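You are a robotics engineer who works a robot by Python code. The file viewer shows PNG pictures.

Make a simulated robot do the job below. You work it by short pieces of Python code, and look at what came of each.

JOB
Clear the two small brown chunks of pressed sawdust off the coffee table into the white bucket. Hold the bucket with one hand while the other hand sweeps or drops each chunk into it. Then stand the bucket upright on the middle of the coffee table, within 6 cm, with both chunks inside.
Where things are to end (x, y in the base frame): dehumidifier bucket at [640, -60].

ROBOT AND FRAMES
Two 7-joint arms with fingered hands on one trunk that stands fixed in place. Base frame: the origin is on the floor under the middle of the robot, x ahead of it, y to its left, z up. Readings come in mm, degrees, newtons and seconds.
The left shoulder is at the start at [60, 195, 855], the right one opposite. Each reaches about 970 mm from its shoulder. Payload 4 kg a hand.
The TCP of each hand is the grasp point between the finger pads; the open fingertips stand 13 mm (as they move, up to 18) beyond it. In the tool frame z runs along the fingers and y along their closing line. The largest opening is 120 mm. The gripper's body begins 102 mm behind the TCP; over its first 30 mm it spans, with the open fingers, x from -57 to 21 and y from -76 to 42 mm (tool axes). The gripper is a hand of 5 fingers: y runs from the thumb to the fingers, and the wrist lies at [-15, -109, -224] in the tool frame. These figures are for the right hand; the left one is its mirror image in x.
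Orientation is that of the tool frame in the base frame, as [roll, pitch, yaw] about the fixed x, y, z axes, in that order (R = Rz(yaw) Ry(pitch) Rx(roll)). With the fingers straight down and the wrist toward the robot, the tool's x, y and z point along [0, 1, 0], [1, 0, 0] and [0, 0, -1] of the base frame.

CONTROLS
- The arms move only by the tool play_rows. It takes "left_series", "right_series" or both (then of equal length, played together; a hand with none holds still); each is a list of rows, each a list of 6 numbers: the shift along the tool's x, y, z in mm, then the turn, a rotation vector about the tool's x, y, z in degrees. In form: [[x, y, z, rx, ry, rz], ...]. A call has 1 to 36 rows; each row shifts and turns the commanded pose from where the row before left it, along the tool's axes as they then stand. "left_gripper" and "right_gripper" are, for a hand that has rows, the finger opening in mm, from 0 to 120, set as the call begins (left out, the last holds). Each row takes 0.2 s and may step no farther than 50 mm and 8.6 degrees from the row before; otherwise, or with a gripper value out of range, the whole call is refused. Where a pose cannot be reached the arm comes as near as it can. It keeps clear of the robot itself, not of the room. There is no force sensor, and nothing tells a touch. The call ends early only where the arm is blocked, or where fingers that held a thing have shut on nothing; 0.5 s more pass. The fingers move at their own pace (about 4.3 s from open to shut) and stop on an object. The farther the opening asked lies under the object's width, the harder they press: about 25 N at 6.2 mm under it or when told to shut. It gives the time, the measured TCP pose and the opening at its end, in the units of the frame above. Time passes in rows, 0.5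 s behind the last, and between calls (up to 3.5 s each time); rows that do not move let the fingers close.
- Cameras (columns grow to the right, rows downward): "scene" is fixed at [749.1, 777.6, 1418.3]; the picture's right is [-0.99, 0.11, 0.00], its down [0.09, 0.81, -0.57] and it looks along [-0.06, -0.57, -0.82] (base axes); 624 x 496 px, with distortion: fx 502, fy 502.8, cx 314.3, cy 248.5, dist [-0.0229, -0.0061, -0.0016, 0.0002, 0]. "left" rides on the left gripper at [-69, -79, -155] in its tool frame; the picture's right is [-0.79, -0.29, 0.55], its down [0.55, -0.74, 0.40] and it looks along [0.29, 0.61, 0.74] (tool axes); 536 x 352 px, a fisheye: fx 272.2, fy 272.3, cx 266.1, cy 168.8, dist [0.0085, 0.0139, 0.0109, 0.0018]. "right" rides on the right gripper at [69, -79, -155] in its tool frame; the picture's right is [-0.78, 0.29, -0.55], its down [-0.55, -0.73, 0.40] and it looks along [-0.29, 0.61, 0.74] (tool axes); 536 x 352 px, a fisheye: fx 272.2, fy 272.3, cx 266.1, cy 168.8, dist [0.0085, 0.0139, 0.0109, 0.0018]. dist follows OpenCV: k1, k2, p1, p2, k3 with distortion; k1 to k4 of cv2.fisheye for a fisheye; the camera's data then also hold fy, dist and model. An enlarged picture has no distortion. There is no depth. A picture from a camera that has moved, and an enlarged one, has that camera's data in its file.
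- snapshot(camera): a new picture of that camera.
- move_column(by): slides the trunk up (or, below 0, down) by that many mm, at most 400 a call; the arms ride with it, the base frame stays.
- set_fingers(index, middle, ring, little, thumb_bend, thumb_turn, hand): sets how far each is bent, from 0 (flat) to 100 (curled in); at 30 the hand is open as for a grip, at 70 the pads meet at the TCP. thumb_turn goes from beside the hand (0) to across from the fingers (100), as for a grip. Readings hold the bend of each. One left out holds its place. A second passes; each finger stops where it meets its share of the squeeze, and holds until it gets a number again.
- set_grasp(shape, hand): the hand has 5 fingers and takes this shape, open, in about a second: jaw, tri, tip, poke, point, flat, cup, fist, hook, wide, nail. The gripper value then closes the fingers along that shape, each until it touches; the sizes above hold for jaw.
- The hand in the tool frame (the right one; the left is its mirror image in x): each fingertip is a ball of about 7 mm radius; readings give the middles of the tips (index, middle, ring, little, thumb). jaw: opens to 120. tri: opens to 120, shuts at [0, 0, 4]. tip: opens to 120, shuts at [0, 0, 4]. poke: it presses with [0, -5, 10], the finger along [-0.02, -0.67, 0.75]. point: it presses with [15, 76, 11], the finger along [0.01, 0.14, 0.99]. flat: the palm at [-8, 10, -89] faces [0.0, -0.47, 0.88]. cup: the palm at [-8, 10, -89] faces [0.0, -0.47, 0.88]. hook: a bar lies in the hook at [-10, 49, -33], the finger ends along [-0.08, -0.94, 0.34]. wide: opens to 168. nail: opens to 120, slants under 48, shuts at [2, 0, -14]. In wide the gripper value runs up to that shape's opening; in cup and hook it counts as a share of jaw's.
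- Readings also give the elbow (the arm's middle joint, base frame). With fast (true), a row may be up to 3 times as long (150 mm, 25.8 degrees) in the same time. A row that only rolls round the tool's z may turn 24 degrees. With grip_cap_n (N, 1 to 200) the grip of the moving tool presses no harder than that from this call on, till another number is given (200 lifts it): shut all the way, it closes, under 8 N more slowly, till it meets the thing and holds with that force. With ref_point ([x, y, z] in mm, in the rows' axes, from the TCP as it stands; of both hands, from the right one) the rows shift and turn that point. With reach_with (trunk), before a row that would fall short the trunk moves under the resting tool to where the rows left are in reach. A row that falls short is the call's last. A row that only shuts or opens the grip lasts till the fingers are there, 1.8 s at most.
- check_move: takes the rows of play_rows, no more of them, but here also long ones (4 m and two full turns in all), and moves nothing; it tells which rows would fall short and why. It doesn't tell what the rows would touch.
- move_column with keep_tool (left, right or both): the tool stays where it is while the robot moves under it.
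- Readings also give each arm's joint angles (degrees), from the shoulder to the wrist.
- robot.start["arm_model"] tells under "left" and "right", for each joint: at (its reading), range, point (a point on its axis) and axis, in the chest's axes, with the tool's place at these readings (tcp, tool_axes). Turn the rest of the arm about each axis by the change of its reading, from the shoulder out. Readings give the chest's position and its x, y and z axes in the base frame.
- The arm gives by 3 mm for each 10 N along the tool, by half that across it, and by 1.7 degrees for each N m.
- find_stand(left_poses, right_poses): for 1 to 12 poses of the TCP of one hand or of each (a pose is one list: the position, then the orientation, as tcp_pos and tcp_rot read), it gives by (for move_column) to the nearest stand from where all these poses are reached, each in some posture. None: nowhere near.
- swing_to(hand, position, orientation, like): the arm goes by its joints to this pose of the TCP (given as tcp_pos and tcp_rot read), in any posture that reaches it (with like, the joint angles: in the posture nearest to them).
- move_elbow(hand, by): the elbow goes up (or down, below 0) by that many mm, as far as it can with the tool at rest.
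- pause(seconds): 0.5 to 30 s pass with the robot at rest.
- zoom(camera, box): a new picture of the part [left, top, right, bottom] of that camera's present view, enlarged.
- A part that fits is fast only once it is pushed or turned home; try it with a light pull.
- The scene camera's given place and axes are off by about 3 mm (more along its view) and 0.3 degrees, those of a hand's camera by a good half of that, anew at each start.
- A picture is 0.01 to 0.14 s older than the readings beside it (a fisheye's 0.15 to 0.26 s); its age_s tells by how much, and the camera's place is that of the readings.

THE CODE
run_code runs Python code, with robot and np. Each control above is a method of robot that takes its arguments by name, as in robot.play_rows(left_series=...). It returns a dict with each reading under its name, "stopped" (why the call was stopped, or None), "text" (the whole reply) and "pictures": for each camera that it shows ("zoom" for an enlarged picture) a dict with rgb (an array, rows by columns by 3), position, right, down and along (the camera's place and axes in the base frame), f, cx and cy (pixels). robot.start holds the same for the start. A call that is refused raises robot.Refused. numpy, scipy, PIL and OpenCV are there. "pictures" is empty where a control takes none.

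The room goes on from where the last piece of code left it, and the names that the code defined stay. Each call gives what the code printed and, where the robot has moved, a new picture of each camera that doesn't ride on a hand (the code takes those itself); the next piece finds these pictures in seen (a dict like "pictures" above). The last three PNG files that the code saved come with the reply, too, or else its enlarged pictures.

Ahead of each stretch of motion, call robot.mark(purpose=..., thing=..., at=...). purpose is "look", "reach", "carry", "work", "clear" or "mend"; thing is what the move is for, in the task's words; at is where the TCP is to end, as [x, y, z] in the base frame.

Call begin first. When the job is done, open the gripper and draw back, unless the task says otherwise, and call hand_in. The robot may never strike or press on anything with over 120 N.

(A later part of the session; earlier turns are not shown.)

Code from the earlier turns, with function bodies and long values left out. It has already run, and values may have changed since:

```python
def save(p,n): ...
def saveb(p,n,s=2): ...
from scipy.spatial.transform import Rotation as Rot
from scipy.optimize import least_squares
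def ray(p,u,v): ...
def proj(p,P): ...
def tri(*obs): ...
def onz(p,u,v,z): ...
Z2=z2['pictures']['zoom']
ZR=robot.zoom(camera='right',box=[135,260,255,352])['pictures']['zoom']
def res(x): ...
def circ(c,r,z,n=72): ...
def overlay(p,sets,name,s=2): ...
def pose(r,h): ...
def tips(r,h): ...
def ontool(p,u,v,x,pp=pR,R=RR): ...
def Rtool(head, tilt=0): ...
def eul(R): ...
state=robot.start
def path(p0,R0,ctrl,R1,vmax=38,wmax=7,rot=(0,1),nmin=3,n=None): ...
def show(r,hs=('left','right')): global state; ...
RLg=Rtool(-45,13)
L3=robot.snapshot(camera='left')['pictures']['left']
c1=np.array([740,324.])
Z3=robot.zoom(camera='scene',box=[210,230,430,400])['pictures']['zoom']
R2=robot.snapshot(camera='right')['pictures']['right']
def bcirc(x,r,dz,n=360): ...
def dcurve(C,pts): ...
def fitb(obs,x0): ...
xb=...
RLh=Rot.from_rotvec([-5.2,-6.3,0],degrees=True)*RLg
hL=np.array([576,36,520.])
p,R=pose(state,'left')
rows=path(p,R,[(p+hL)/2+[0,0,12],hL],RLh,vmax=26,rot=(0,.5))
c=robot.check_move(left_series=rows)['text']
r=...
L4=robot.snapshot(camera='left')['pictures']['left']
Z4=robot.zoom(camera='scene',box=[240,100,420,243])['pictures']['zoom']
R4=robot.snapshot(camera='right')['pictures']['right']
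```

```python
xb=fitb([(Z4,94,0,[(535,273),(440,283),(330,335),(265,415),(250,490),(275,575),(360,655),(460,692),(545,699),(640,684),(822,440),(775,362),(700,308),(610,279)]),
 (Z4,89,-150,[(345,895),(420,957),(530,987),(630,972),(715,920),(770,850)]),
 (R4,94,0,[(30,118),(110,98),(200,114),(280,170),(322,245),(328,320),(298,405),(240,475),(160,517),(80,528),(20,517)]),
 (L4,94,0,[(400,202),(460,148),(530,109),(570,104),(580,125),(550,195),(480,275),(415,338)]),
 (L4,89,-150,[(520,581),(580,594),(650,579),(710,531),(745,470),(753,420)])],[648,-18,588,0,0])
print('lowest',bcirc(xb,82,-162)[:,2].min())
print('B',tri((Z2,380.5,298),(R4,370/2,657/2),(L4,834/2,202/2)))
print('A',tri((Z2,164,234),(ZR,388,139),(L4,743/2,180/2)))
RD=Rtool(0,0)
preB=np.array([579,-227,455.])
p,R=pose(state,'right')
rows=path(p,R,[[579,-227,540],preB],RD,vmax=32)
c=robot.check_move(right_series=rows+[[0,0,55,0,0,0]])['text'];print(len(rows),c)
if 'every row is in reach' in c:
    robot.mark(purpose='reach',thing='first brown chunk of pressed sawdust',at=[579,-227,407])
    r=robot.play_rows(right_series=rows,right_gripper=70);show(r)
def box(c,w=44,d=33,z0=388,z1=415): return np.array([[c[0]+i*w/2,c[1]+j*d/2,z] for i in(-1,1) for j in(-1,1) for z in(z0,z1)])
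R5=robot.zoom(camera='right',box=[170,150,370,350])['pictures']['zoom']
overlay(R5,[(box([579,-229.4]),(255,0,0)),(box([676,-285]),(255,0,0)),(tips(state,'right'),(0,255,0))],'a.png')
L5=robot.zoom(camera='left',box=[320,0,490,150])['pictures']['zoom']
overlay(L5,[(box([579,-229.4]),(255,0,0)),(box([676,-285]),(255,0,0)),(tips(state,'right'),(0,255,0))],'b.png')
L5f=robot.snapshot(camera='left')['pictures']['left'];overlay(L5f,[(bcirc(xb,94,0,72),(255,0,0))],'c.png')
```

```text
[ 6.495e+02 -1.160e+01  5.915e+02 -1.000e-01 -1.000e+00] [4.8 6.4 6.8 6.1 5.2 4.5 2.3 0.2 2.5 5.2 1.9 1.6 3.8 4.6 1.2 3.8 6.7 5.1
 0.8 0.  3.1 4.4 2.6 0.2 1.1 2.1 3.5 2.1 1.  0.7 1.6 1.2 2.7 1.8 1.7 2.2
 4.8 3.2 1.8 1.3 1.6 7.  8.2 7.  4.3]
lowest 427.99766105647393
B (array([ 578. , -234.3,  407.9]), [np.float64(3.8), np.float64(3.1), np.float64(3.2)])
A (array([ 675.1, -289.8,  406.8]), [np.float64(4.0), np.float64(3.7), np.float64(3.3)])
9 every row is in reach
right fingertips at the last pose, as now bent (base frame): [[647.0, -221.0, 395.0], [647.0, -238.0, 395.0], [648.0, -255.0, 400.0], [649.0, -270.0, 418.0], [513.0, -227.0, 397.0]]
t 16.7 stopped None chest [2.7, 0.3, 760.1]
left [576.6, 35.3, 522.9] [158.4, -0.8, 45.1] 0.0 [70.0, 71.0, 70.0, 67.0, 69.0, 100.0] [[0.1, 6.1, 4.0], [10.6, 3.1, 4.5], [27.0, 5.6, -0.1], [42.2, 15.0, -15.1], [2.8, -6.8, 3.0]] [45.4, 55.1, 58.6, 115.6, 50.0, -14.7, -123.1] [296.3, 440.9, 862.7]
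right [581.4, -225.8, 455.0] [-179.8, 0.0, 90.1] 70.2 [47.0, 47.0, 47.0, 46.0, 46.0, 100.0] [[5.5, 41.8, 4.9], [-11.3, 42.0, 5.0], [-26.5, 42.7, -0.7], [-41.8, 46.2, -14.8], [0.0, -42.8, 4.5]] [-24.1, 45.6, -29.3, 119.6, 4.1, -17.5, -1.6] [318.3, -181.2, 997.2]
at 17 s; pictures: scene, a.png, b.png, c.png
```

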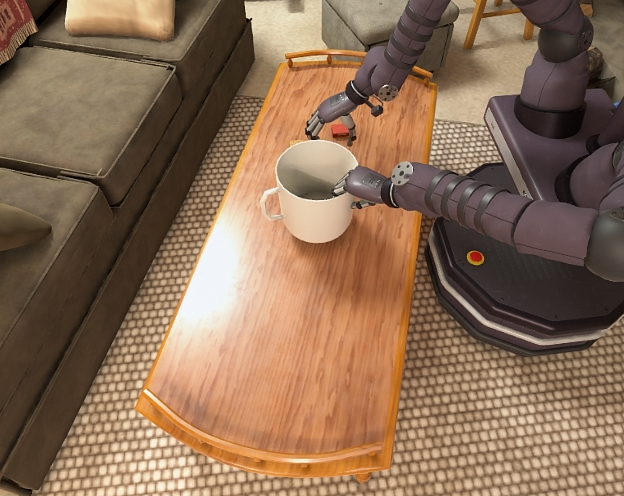

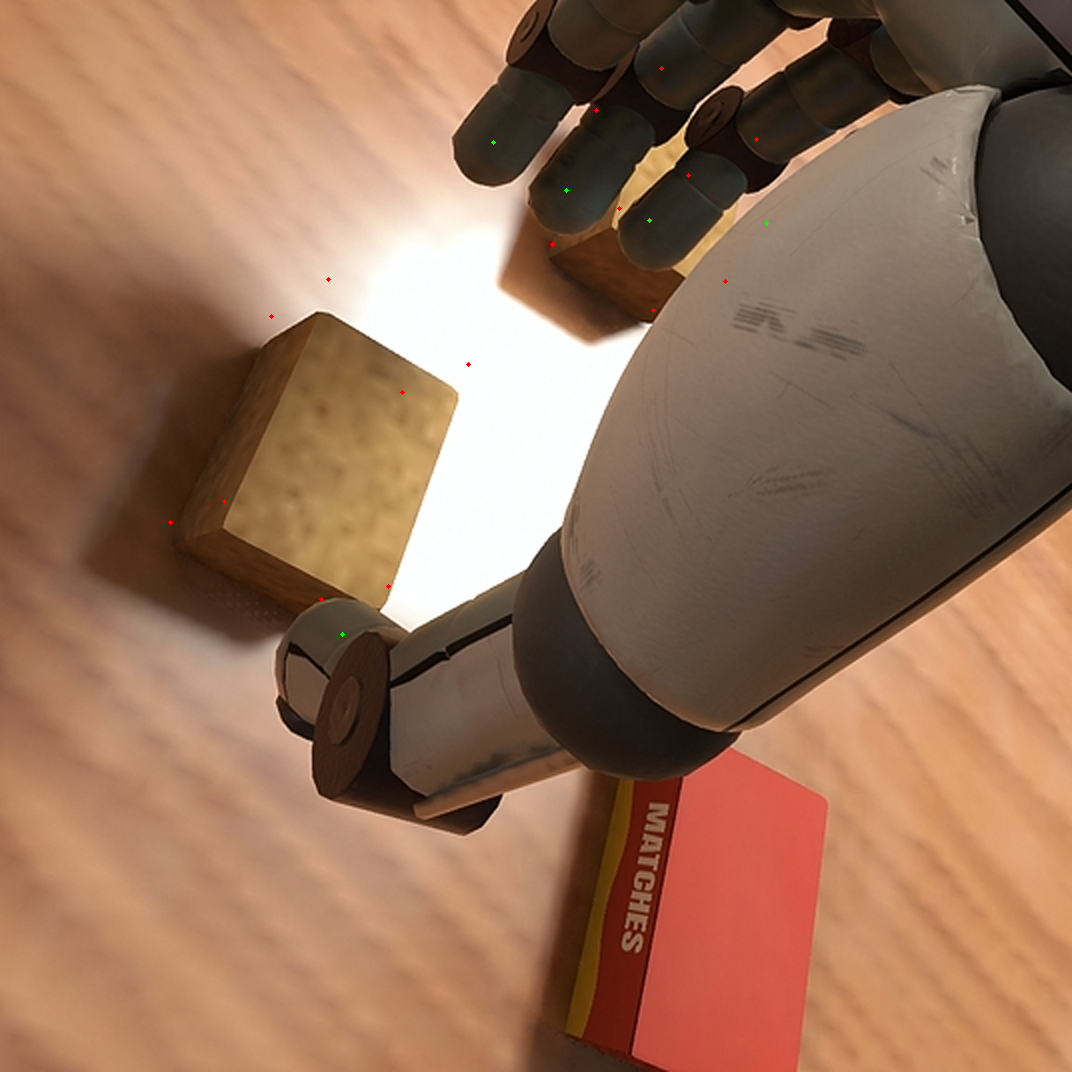

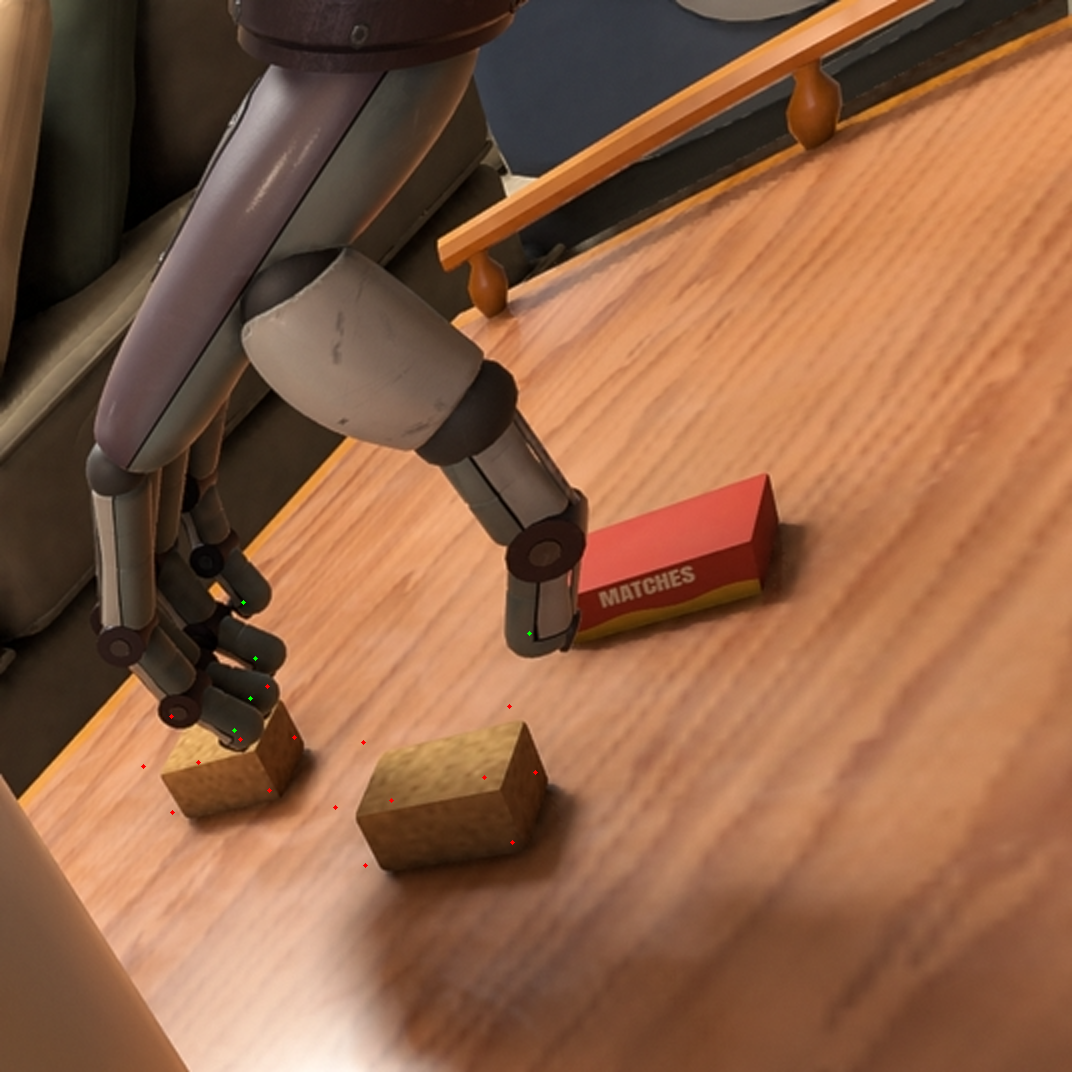

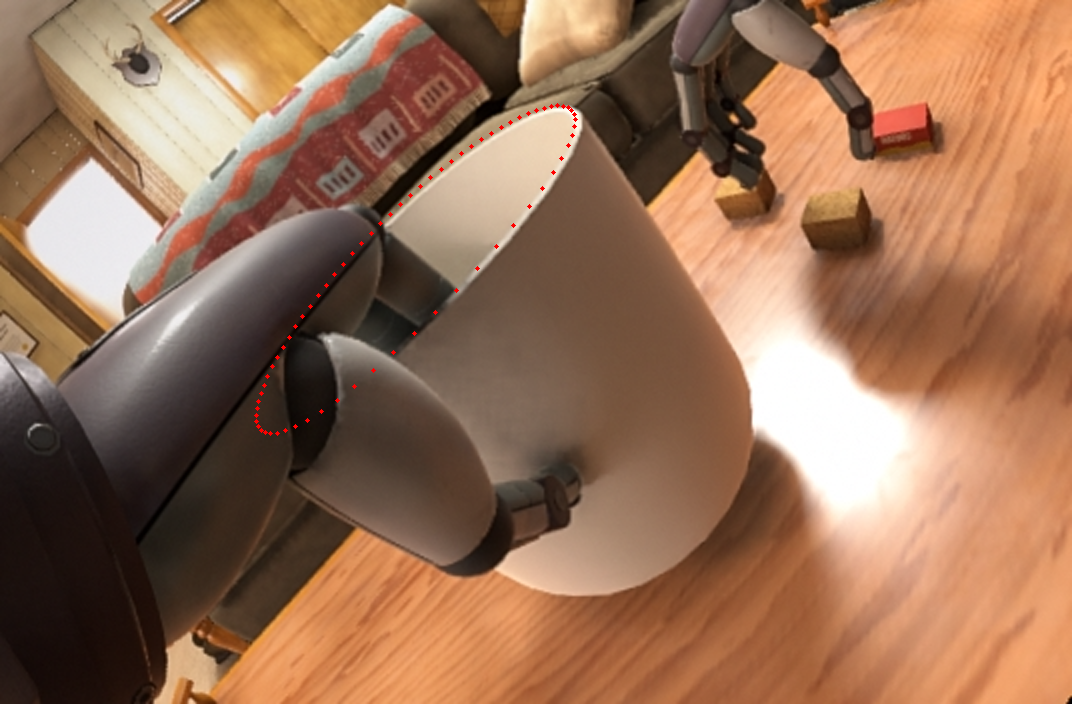

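```python
h=lambda p,u,v:(p,u/2-.5,v/2-.5)
cs=[((320,310),(356,815),(179,249),(338,326)),((460,394),(382,754),(246,276),(331,277)),((381,612),(525,721),(194,393),(422,271)),((222,527),(500,790),(122,365),(431,319))]
for a,b,c,d in cs:
    print(tri(h(R5,*a),h(L5,*b)),tri(h(R5,*a),(ZR,*c)),tri(h(R5,*a),h(L5,*b),(ZR,*c),(Z2,*d)))
print('bottom',tri(h(R5,176,548),h(L5,522,852)),tri(h(R5,262,347),h(L5,384,871)))
print('A bottom',tri(h(R5,549,257),h(L5,278,798)))
print('A top',onz(ZR,388,139,408),'B top',onz(ZR,185,320,408))
```

```text
(array([ 597.9, -216. ,  408. ]), [np.float64(0.2), np.float64(0.2)]) (array([ 598.2, -215.1,  408. ]), [np.float64(0.9), np.float64(0.9)]) (array([ 599.4, -216.5,  408.5]), [np.float64(1.4), np.float64(1.7), np.float64(2.7), np.float64(5.1)])
(array([ 599.5, -250.9,  405.1]), [np.float64(0.1), np.float64(0.1)]) (array([ 598.3, -248.3,  408. ]), [np.float64(1.3), np.float64(1.3)]) (array([ 599.6, -249.8,  407.5]), [np.float64(1.2), np.float64(1.5), np.float64(2.7), np.float64(4.5)])
(array([ 555.9, -250.6,  405.2]), [np.float64(0.5), np.float64(0.5)]) (array([ 554.5, -247.8,  409.9]), [np.float64(0.8), np.float64(0.8)]) (array([ 556. , -249.6,  407.7]), [np.float64(1.2), np.float64(1.5), np.float64(2.2), np.float64(4.2)])
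(array([ 555.8, -216.8,  406.3]), [np.float64(0.3), np.float64(0.3)]) (array([ 554.9, -215.3,  408.9]), [np.float64(0.8), np.float64(0.8)]) (array([ 556.2, -216.4,  408.6]), [np.float64(1.3), np.float64(1.7), np.float64(2.1), np.float64(4.5)])
bottom (array([ 556.6, -217.9,  379.4]), [np.float64(1.0), np.float64(1.0)]) (array([ 597.2, -215.5,  382.1]), [np.float64(0.4), np.float64(0.4)])
A bottom (array([ 654.9, -272.4,  380.6]), [np.float64(0.2), np.float64(0.2)])
A top [ 674.51048953 -285.37300108  408.        ] B top [ 576.18329717 -230.42879551  408.        ]
at 17 s; pictures: none, as the robot has not moved
```

```python
gB=np.array([577.5,-230.5,400.])
robot.mark(purpose='reach',thing='first brown chunk of pressed sawdust',at=gB.tolist())
p,R=pose(state,'right')
r=robot.play_rows(right_series=path(p,R,[gB+[0,0,25],gB],RD,vmax=18),right_gripper=62);show(r,['right'])
if not r['stopped']:
    r=robot.play_rows(right_series=[[0]*6],right_gripper=37);show(r)
R6=robot.zoom(camera='right',box=[170,130,370,330])['pictures']['zoom']
L6=robot.zoom(camera='left',box=[320,0,490,150])['pictures']['zoom']
```

```text
t 18.2 stopped None chest [2.8, 0.3, 760.1]
right [575.9, -230.1, 401.6] [179.8, 0.1, 90.0] 60.0 [49.0, 49.0, 49.0, 49.0, 50.0, 100.0] [[5.5, 38.6, 5.0], [-10.4, 38.2, 5.3], [-26.8, 39.3, 0.3], [-42.7, 41.9, -15.1], [-0.5, -39.6, 3.7]] [-18.2, 52.8, -25.5, 117.9, 3.1, -24.6, -1.3] [351.3, -185.8, 957.6]
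t 19.4 stopped None chest [2.8, 0.3, 760.1]
left [576.6, 35.3, 522.9] [158.4, -1.0, 45.0] 0.0 [70.0, 71.0, 70.0, 67.0, 69.0, 100.0] [[-7.9, 5.8, 5.6], [10.4, 1.6, 4.9], [27.9, 5.5, -0.3], [42.5, 14.0, -16.4], [-0.4, -9.0, 3.2]] [45.4, 55.0, 58.6, 115.6, 50.0, -14.7, -123.1] [291.4, 437.0, 864.1]
right [575.9, -230.1, 401.6] [179.8, 0.1, 90.0] 39.3 [55.0, 55.0, 59.0, 60.0, 58.0, 100.0] [[5.1, 29.1, 5.0], [-10.8, 30.6, 3.8], [-27.0, 22.6, -0.7], [-42.1, 25.6, -14.8], [0.4, -24.4, 2.6]] [-18.2, 52.8, -25.5, 117.9, 3.1, -24.6, -1.3] [351.3, -185.8, 957.6]
at 19 s; pictures: scene, 058_zoom.png, 059_zoom.png
```

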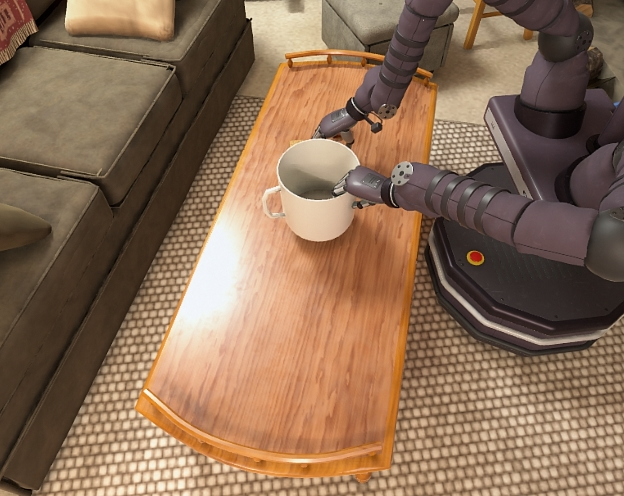

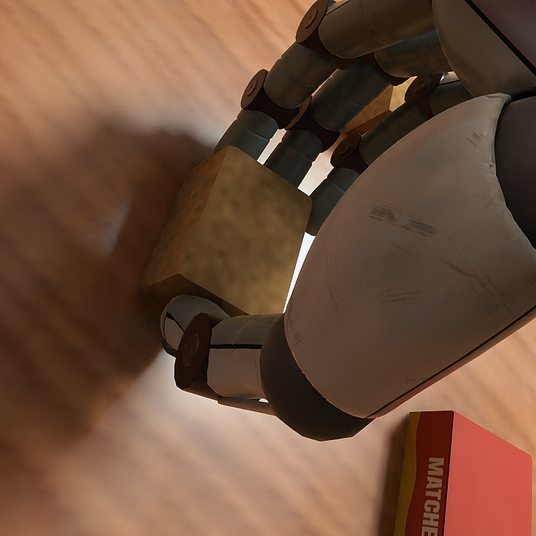

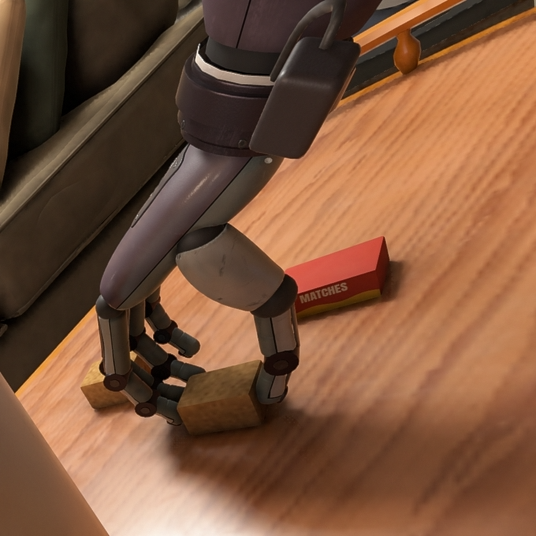

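```python
def handpts(side,half=38):
    P=[]
    for x,dz in((8,0),(-11,0),(-28,-4),(-46,-16)):
        for y,z in((half,5),(half+10,-17),(half+14,-45),(43,-70),(35,-94)): P.append((x,y,z+dz*(z>-60),11))
    for y,z,r_ in((-half,4,9),(-half-4,-20,11),(-half-2,-52,15),(-32,-80,20),(-25,-105,18)): P.append((0,y,z,r_))
    for x in(3,-17,-40):
        for y,z in((15,-105),(-15,-125),(-45,-140)): P.append((x,y,z,20))
    P+=[(-15,-62,-165,42),(-15,-85,-195,45),(-15,-109,-224,55),(73,-88,-166,32),(0,0,6,28 if side=='right' else 1)]
    P=np.array(P,float)
    if side=='left':P[:,0]*=-1
    return P
def clear(ps,Rs,xb):
    pl,Rl=pose(state,'left');HL=handpts('left',8);WL=pl+Rl.apply(HL[:,:3]);H=handpts('right')
    out=[]
    for i in range(len(ps)):
        W=ps[i]+Rs[i].apply(H[:,:3])
        rr=np.hypot(*(W[:,:2]-xb[:2]).T);db=np.hypot(rr-92,np.maximum(W[:,2]-xb[2],0))-H[:,3]
        dl=np.linalg.norm(W[:,None]-WL[None],axis=2)-H[:,3:4]-HL[None,:,3]
        out.append((*ps[i].round().tolist(),round(db.min()),round(dl.min())))
    return out
RDrop=Rtool(50,0)
drop=np.array([xb[0],xb[1],535])+RDrop.apply([10,-4,0])
p,R=pose(state,'right')
rows=path(p,R,[[p[0],p[1],540],[590,-195,665],[drop[0],drop[1],680],drop],RDrop,vmax=40,rot=(.12,.72))
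for o in clear(*path.last,xb):print(o)
print(robot.check_move(right_series=rows)['text'])
```

```text
(576.0, -230.0, 407.0, 94, 158)
(576.0, -230.0, 423.0, 94, 156)
(576.0, -230.0, 449.0, 95, 155)
(577.0, -228.0, 481.0, 105, 163)
(578.0, -226.0, 518.0, 97, 180)
(579.0, -222.0, 556.0, 89, 200)
(582.0, -215.0, 594.0, 80, 192)
(587.0, -200.0, 629.0, 71, 178)
(595.0, -172.0, 653.0, 61, 154)
(605.0, -138.0, 667.0, 53, 126)
(615.0, -101.0, 673.0, 47, 101)
(624.0, -65.0, 668.0, 50, 72)
(632.0, -35.0, 646.0, 48, 44)
(637.0, -18.0, 614.0, 35, 27)
(638.0, -11.0, 582.0, 32, 29)
(639.0, -9.0, 557.0, 24, 26)
(639.0, -8.0, 541.0, 23, 27)
(639.0, -8.0, 535.0, 21, 27)
every row is in reach
right fingertips at the last pose, as now bent (base frame): [[654.0, 16.0, 529.0], [668.0, 5.0, 530.0], [676.0, -10.0, 534.0], [689.0, -18.0, 549.0], [624.0, -30.0, 531.0]]
at 19 s; pictures: scene
```

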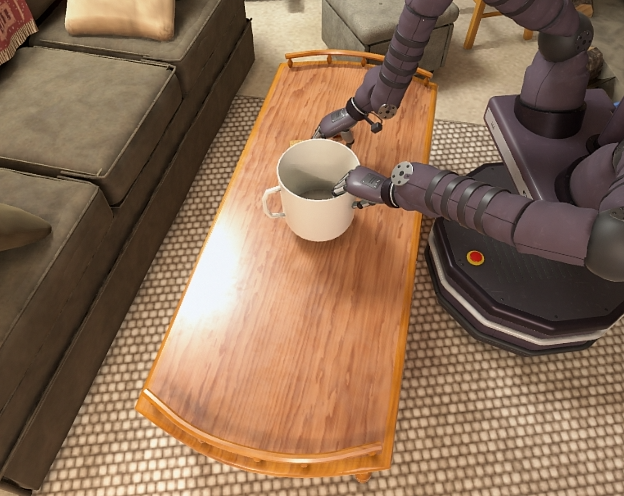

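```python
drop=np.array([xb[0],xb[1],538])+RDrop.apply([8,-4,0])
rows=path(p,R,[[p[0],p[1],540],[590,-195,655],[drop[0],drop[1],672],drop],RDrop,vmax=36,rot=(.12,.72))
robot.mark(purpose='carry',thing='first brown chunk of pressed sawdust',at=drop.round().tolist())
r=robot.play_rows(right_series=rows);show(r)
Z7=robot.zoom(camera='scene',box=[240,90,440,249])['pictures']['zoom'];saveb(Z7,'a.png')
L7=robot.snapshot(camera='left')['pictures']['left'];overlay(L7,[(bcirc(xb,94,0,72),(255,0,0))],'b.png')
R7=robot.snapshot(camera='right')['pictures']['right'];saveb(R7,'c.png')
```

```text
t 23.9 stopped None chest [2.8, 0.4, 760.1]
left [576.6, 35.4, 522.9] [158.4, -1.0, 45.0] 0.0 [70.0, 71.0, 70.0, 67.0, 69.0, 100.0] [[-8.4, 5.2, 5.9], [10.4, 1.6, 4.9], [27.9, 5.5, -0.3], [42.1, 16.0, -15.7], [-0.4, -9.0, 3.2]] [45.4, 55.0, 58.6, 115.6, 49.9, -14.7, -123.1] [292.4, 435.9, 868.5]
right [643.2, -12.0, 537.1] [179.8, -0.1, 139.8] 40.5 [56.0, 56.0, 60.0, 60.0, 58.0, 100.0] [[6.0, 27.4, 4.9], [-11.0, 29.4, 4.0], [-27.0, 22.6, -0.7], [-42.1, 25.6, -14.8], [0.1, -26.4, 4.4]] [-8.2, 44.1, 10.2, 99.9, -16.5, 12.1, -24.6] [327.6, -231.8, 985.5]
at 24 s; pictures: scene, a.png, b.png, c.png
```

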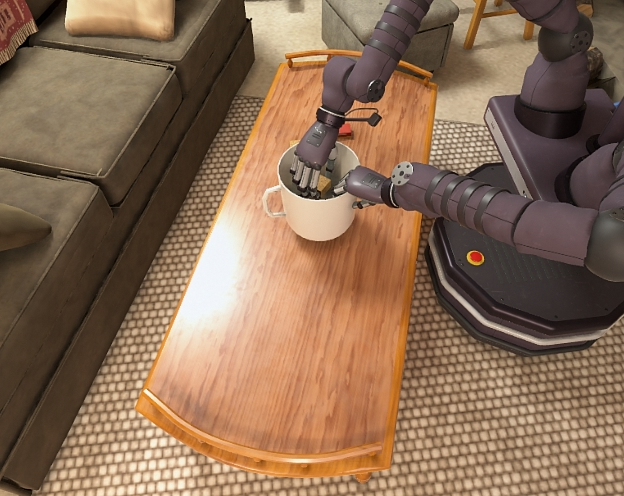

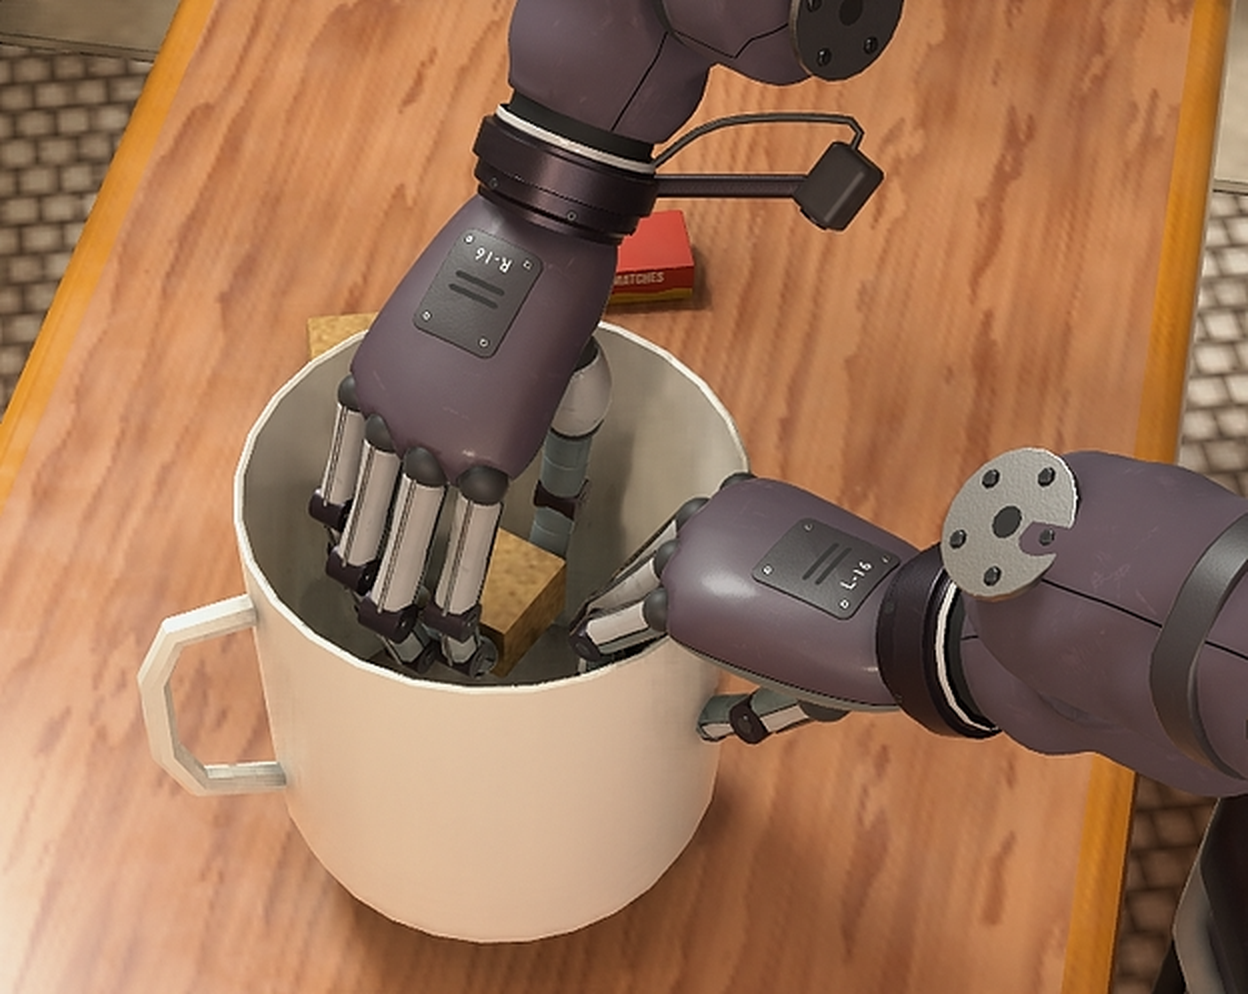

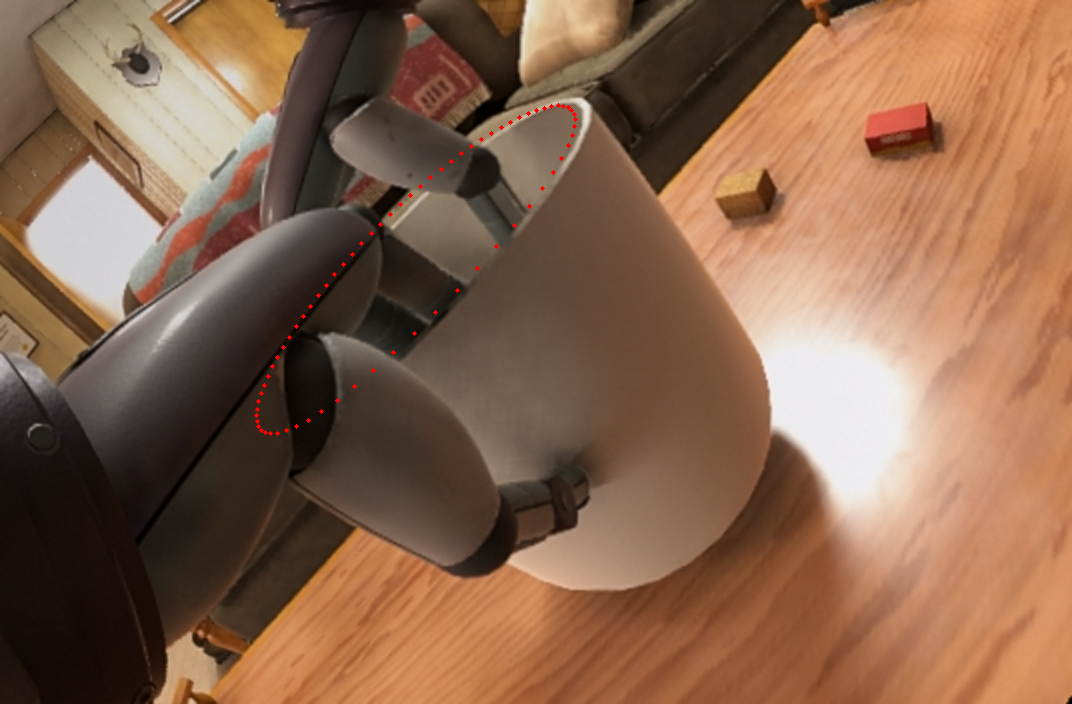

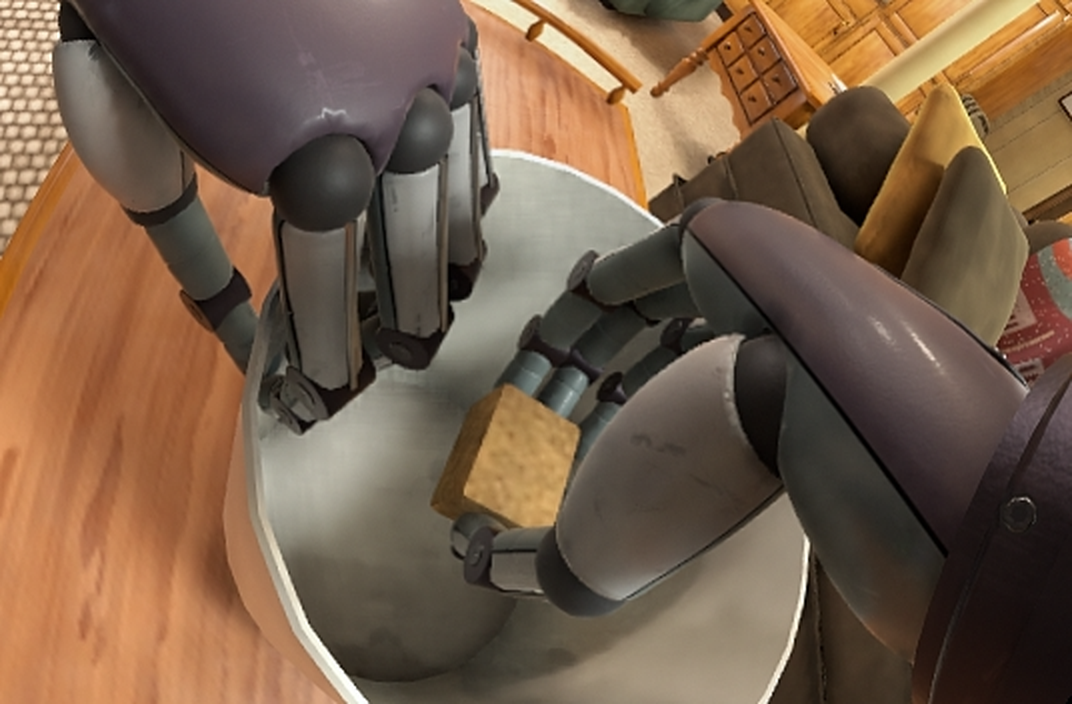

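```python
robot.mark(purpose='clear',thing='first brown chunk of pressed sawdust',at=drop.round().tolist())
r=robot.play_rows(right_series=[[0]*6],right_gripper=62);show(r)
R8=robot.snapshot(camera='right')['pictures']['right'];saveb(R8,'a.png')
gA=np.array([675.5,-286.5,400.]);preA=gA+[0,0,45]
p,R=pose(state,'right')
rows=path(p,R,[[p[0],p[1],680],[672,-235,655],[gA[0],gA[1],560],preA],RD,vmax=40,rot=(.3,.88))
cl=clear(*path.last,xb);print(min(o[3] for o in cl),min(o[4] for o in cl),len(rows))
c=robot.check_move(right_series=rows+[[0,0,45,0,0,0]])['text'];print(c)
if 'every row is in reach' in c and min(min(o[3:]) for o in cl)>12 and not r['stopped']:
    robot.mark(purpose='reach',thing='second brown chunk of pressed sawdust',at=gA.tolist())
    r=robot.play_rows(right_series=rows,right_gripper=66);show(r)
R9=robot.zoom(camera='right',box=[170,150,370,350])['pictures']['zoom']
overlay(R9,[(box([675.5,-289],z0=381,z1=407),(255,0,0)),(tips(state,'right'),(0,255,0))],'b.png')
L9=robot.snapshot(camera='left')['pictures']['left'];overlay(L9,[(bcirc(xb,94,0,72),(255,0,0))],'c.png')
```

```text
t 24.9 stopped None chest [2.8, 0.4, 760.1]
left [576.6, 35.4, 522.8] [158.7, -0.9, 45.0] 0.0 [70.0, 71.0, 70.0, 67.0, 69.0, 100.0] [[-8.4, 5.2, 5.9], [10.4, 1.6, 4.9], [27.9, 5.5, -0.3], [42.1, 16.0, -15.7], [-0.4, -9.0, 3.2]] [45.4, 55.0, 58.5, 115.6, 50.0, -14.7, -123.1] [291.4, 437.3, 866.7]
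right [643.2, -11.9, 537.2] [179.7, -0.2, 139.8] 61.9 [49.0, 49.0, 49.0, 49.0, 50.0, 100.0] [[6.1, 37.6, 5.6], [-10.8, 39.3, 4.0], [-28.6, 38.8, 0.2], [-41.8, 40.4, -14.1], [1.0, -39.0, 3.5]] [-8.2, 44.1, 10.2, 99.9, -16.5, 12.1, -24.6] [327.6, -231.8, 985.5]
21 31 17
every row is in reach
right fingertips at the last pose, as now bent (base frame): [[712.0, -281.0, 396.0], [713.0, -298.0, 397.0], [713.0, -315.0, 401.0], [715.0, -329.0, 416.0], [635.0, -287.0, 397.0]]
t 29.1 stopped None chest [2.9, 0.1, 760.1]
left [576.6, 35.2, 522.8] [158.7, -0.9, 45.0] 0.0 [70.0, 71.0, 70.0, 67.0, 69.0, 100.0] [[-4.3, 5.2, 3.3], [11.7, 1.9, 4.5], [27.0, 7.0, 0.1], [43.1, 15.8, -16.6], [2.0, -8.0, 2.5]] [45.4, 55.0, 58.5, 115.6, 50.0, -14.7, -123.0] [291.4, 437.3, 866.7]
right [674.4, -288.5, 445.5] [179.9, 0.2, 89.9] 65.2 [48.0, 48.0, 48.0, 48.0, 48.0, 100.0] [[5.2, 40.1, 5.5], [-10.9, 40.5, 4.5], [-28.3, 41.1, -0.2], [-42.4, 42.9, -15.4], [0.2, -40.8, 3.4]] [-9.7, 50.8, -23.1, 99.8, -8.5, -7.2, 2.9] [354.8, -225.1, 954.3]
at 29 s; pictures: scene, a.png, b.png, c.png
```

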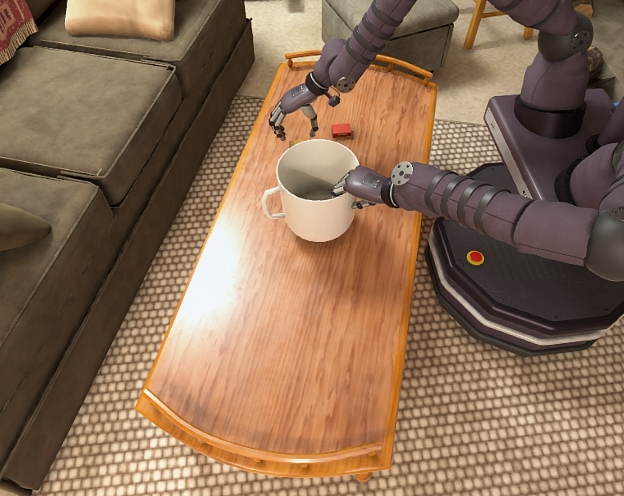

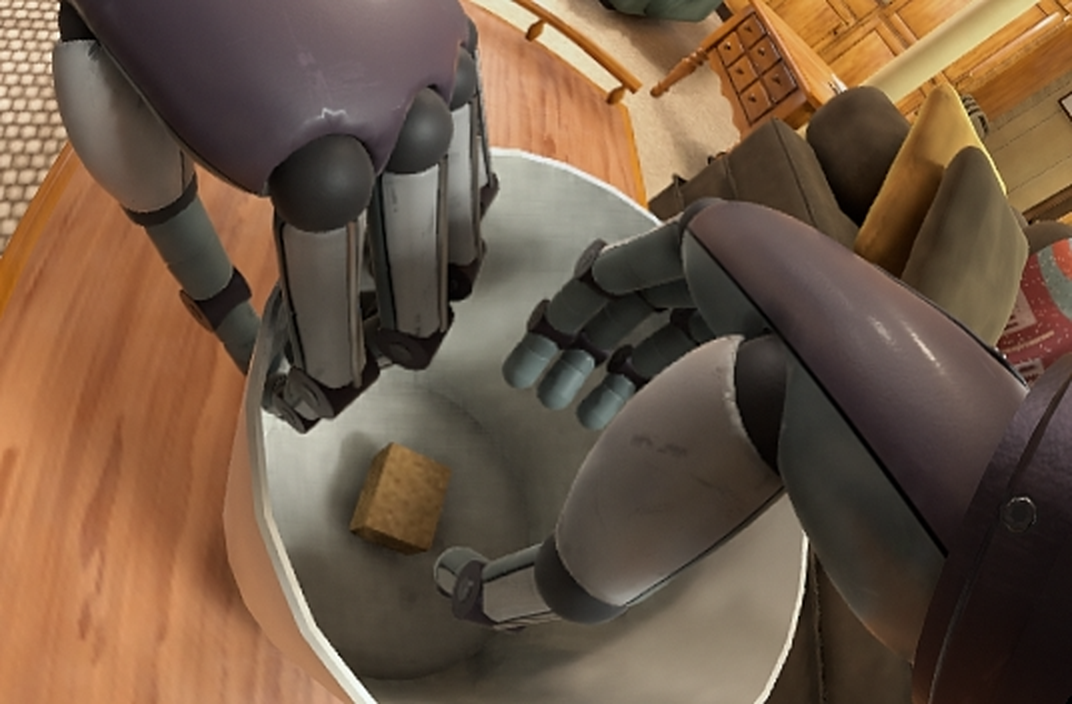

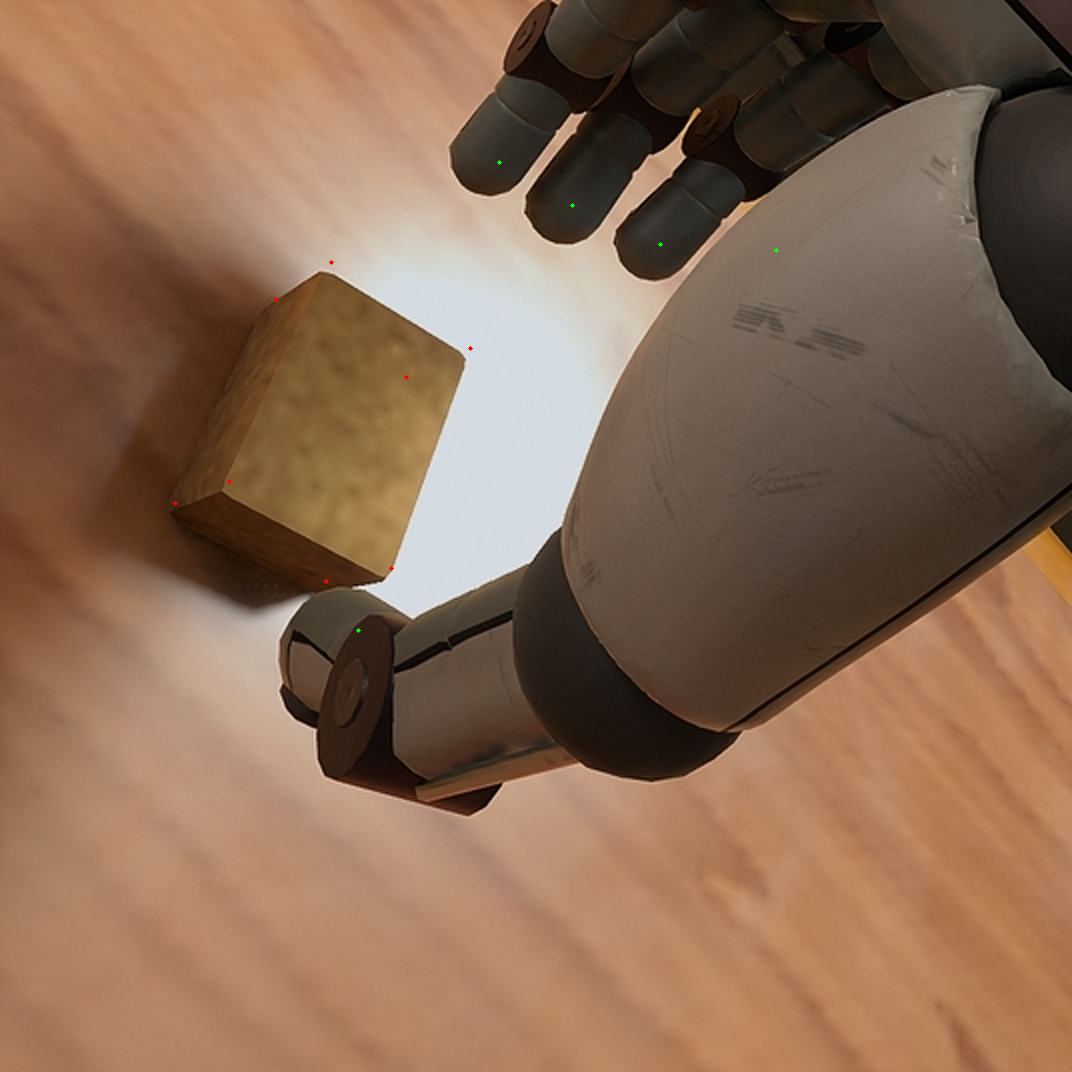

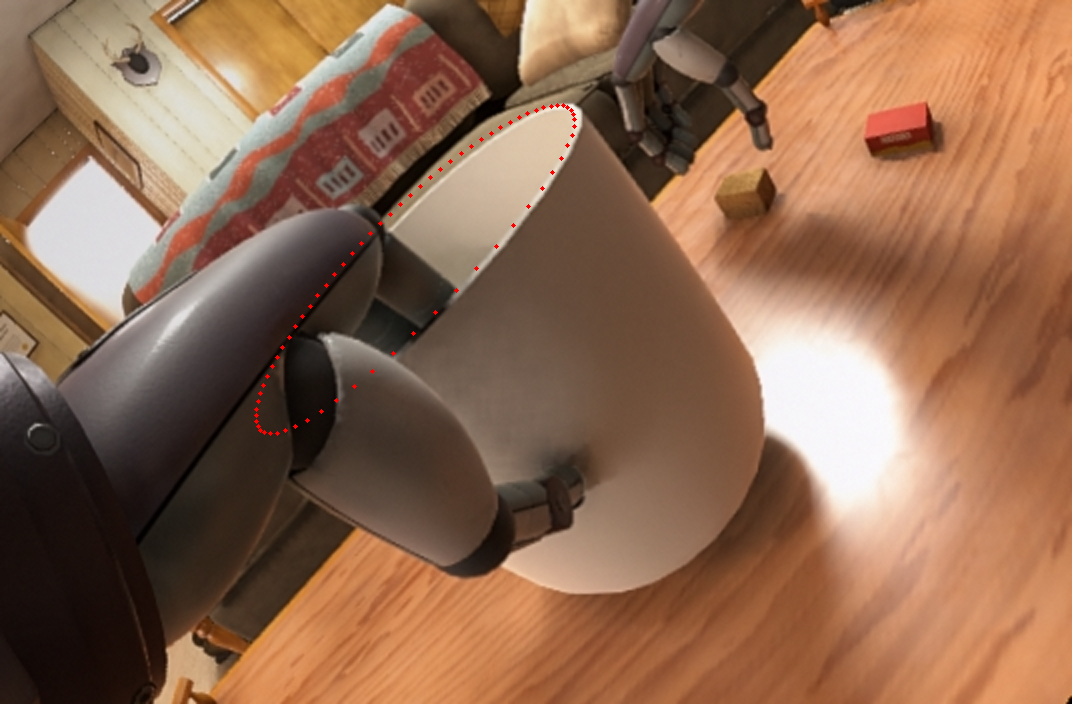

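```python
gA=np.array([674.3,-286.5,400.5])
p,R=pose(state,'right')
r=robot.play_rows(right_series=path(p,R,[gA],RD,vmax=18),right_gripper=60);show(r,['right'])
if not r['stopped']:
    r=robot.play_rows(right_series=[[0]*6],right_gripper=37);show(r)
R6=robot.zoom(camera='right',box=[170,130,370,330])['pictures']['zoom']
q1=onz(R8,410/2,497/2,452);print('first chunk',q1,RDrop.inv().apply(q1-xb[:3]))
for dx in(10,0,-5,-10,-15,-20):
    print(dx,[(dy,clear([np.array([xb[0],xb[1],545])+RDrop.apply([dx,dy,0])],[RDrop],xb)[0][3:]) for dy in(0,-10,-20,-25)])
```

```text
t 30.3 stopped None chest [2.9, 0.1, 760.1]
right [675.5, -285.0, 400.5] [179.9, 0.2, 89.9] 60.1 [50.0, 50.0, 50.0, 50.0, 50.0, 100.0] [[6.0, 35.8, 5.0], [-10.9, 36.8, 4.1], [-28.0, 37.0, -0.5], [-41.6, 39.5, -14.8], [-0.4, -37.6, 4.3]] [-7.4, 56.5, -22.2, 97.6, -8.0, -11.0, 2.8] [373.5, -226.5, 920.0]
t 32.9 stopped None chest [2.9, 0.2, 760.1]
left [576.6, 35.2, 522.8] [158.7, -0.9, 45.0] 0.0 [70.0, 71.0, 70.0, 68.0, 69.0, 100.0] [[-2.3, 4.3, 4.3], [11.0, 1.9, 5.7], [27.6, 5.3, -0.7], [43.7, 14.2, -15.7], [1.4, -9.2, 2.6]] [45.4, 55.0, 58.5, 115.6, 50.0, -14.7, -123.0] [291.4, 437.3, 866.7]
right [674.5, -285.2, 401.2] [179.8, 0.2, 89.9] 38.8 [57.0, 57.0, 61.0, 61.0, 58.0, 100.0] [[5.4, 25.8, 5.5], [-11.4, 27.4, 4.6], [-28.1, 21.0, 0.4], [-42.1, 22.4, -14.5], [0.6, -29.2, 3.5]] [-7.5, 56.5, -22.2, 97.7, -7.9, -11.2, 2.8] [371.2, -225.8, 921.3]
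first chunk [638.56926552  -8.68533996 452.        ] [ 10.2520718   -4.79372787 139.46392903]
10 [(0, (21, 26)), (-10, (26, 26)), (-20, (17, 27)), (-25, (12, 28))]
0 [(0, (15, 36)), (-10, (21, 36)), (-20, (17, 37)), (-25, (13, 37))]
-5 [(0, (11, 41)), (-10, (17, 41)), (-20, (17, 42)), (-25, (12, 42))]
-10 [(0, (7, 46)), (-10, (13, 46)), (-20, (17, 47)), (-25, (12, 47))]
-15 [(0, (3, 51)), (-10, (9, 51)), (-20, (14, 52)), (-25, (11, 52))]
-20 [(0, (-1, 56)), (-10, (5, 56)), (-20, (9, 57)), (-25, (10, 57))]
at 33 s; pictures: scene, 077_zoom.png
```

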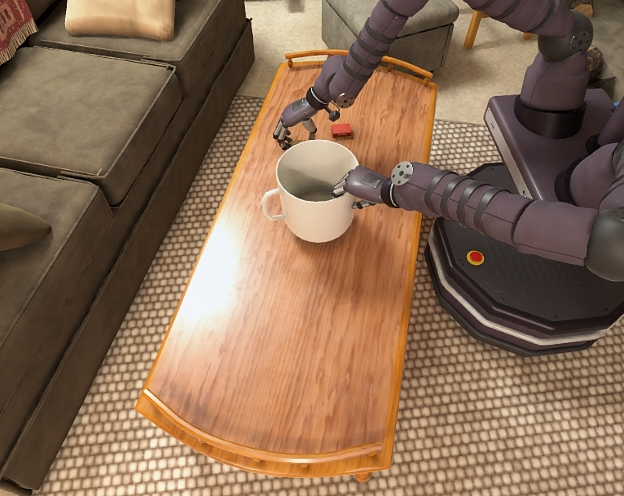

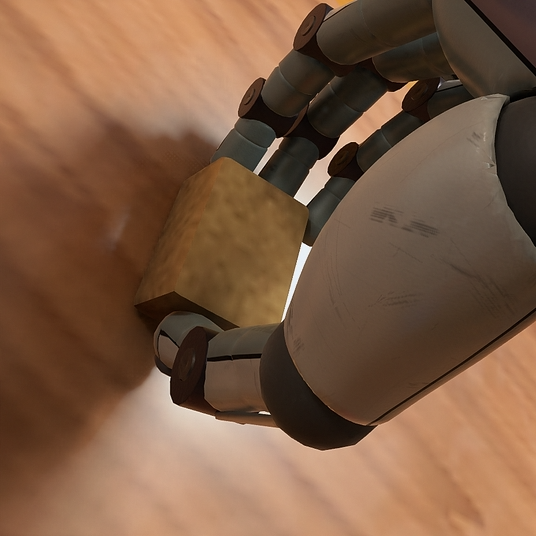

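```python
drop2=np.array([xb[0],xb[1],540])+RDrop.apply([-11,-19,0])
p,R=pose(state,'right')
rows=path(p,R,[[p[0],p[1],530],[672,-225,655],[drop2[0],drop2[1],678],drop2],RDrop,vmax=36,rot=(.12,.72))
cl=clear(*path.last,xb);print(cl[-8:])
c=robot.check_move(right_series=rows)['text'];print(c)
if 'every row is in reach' in c and min(min(o[3:]) for o in cl)>12:
    robot.mark(purpose='carry',thing='second brown chunk of pressed sawdust',at=drop2.round().tolist())
    r=robot.play_rows(right_series=rows);show(r)
Z7=robot.zoom(camera='scene',box=[240,90,440,249])['pictures']['zoom'];saveb(Z7,'a.png')
R7=robot.snapshot(camera='right')['pictures']['right'];saveb(R7,'c.png')
```

```text
[(658.0, -121.0, 667.0, 44, 130), (653.0, -86.0, 662.0, 39, 98), (649.0, -58.0, 641.0, 35, 68), (647.0, -42.0, 611.0, 22, 51), (646.0, -36.0, 582.0, 19, 50), (646.0, -34.0, 559.0, 17, 49), (646.0, -33.0, 545.0, 17, 48), (646.0, -33.0, 540.0, 17, 49)]
every row is in reach
right fingertips at the last pose, as now bent (base frame): [[657.0, -10.0, 535.0], [670.0, -20.0, 535.0], [680.0, -35.0, 540.0], [692.0, -43.0, 555.0], [626.0, -56.0, 536.0]]
t 37.2 stopped None chest [2.9, 0.3, 759.6]
left [576.6, 35.3, 522.9] [158.7, -0.9, 45.0] 0.0 [70.0, 71.0, 70.0, 68.0, 69.0, 100.0] [[-7.0, 5.6, 4.7], [11.0, 1.9, 5.7], [27.6, 5.3, -0.7], [41.1, 14.0, -15.9], [-1.0, -7.8, 2.5]] [45.3, 54.9, 58.5, 115.6, 50.1, -14.7, -123.0] [293.5, 441.1, 865.5]
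right [644.4, -33.4, 540.9] [180.0, -0.4, 140.0] 38.9 [57.0, 57.0, 61.0, 61.0, 57.0, 100.0] [[5.4, 25.8, 5.5], [-11.4, 27.4, 4.6], [-28.1, 21.0, 0.4], [-42.1, 22.4, -14.5], [0.6, -29.2, 3.5]] [-1.5, 42.9, 15.7, 101.3, -24.3, 13.6, -20.6] [326.2, -256.3, 981.7]
at 37 s; pictures: scene, a.png, c.png
```

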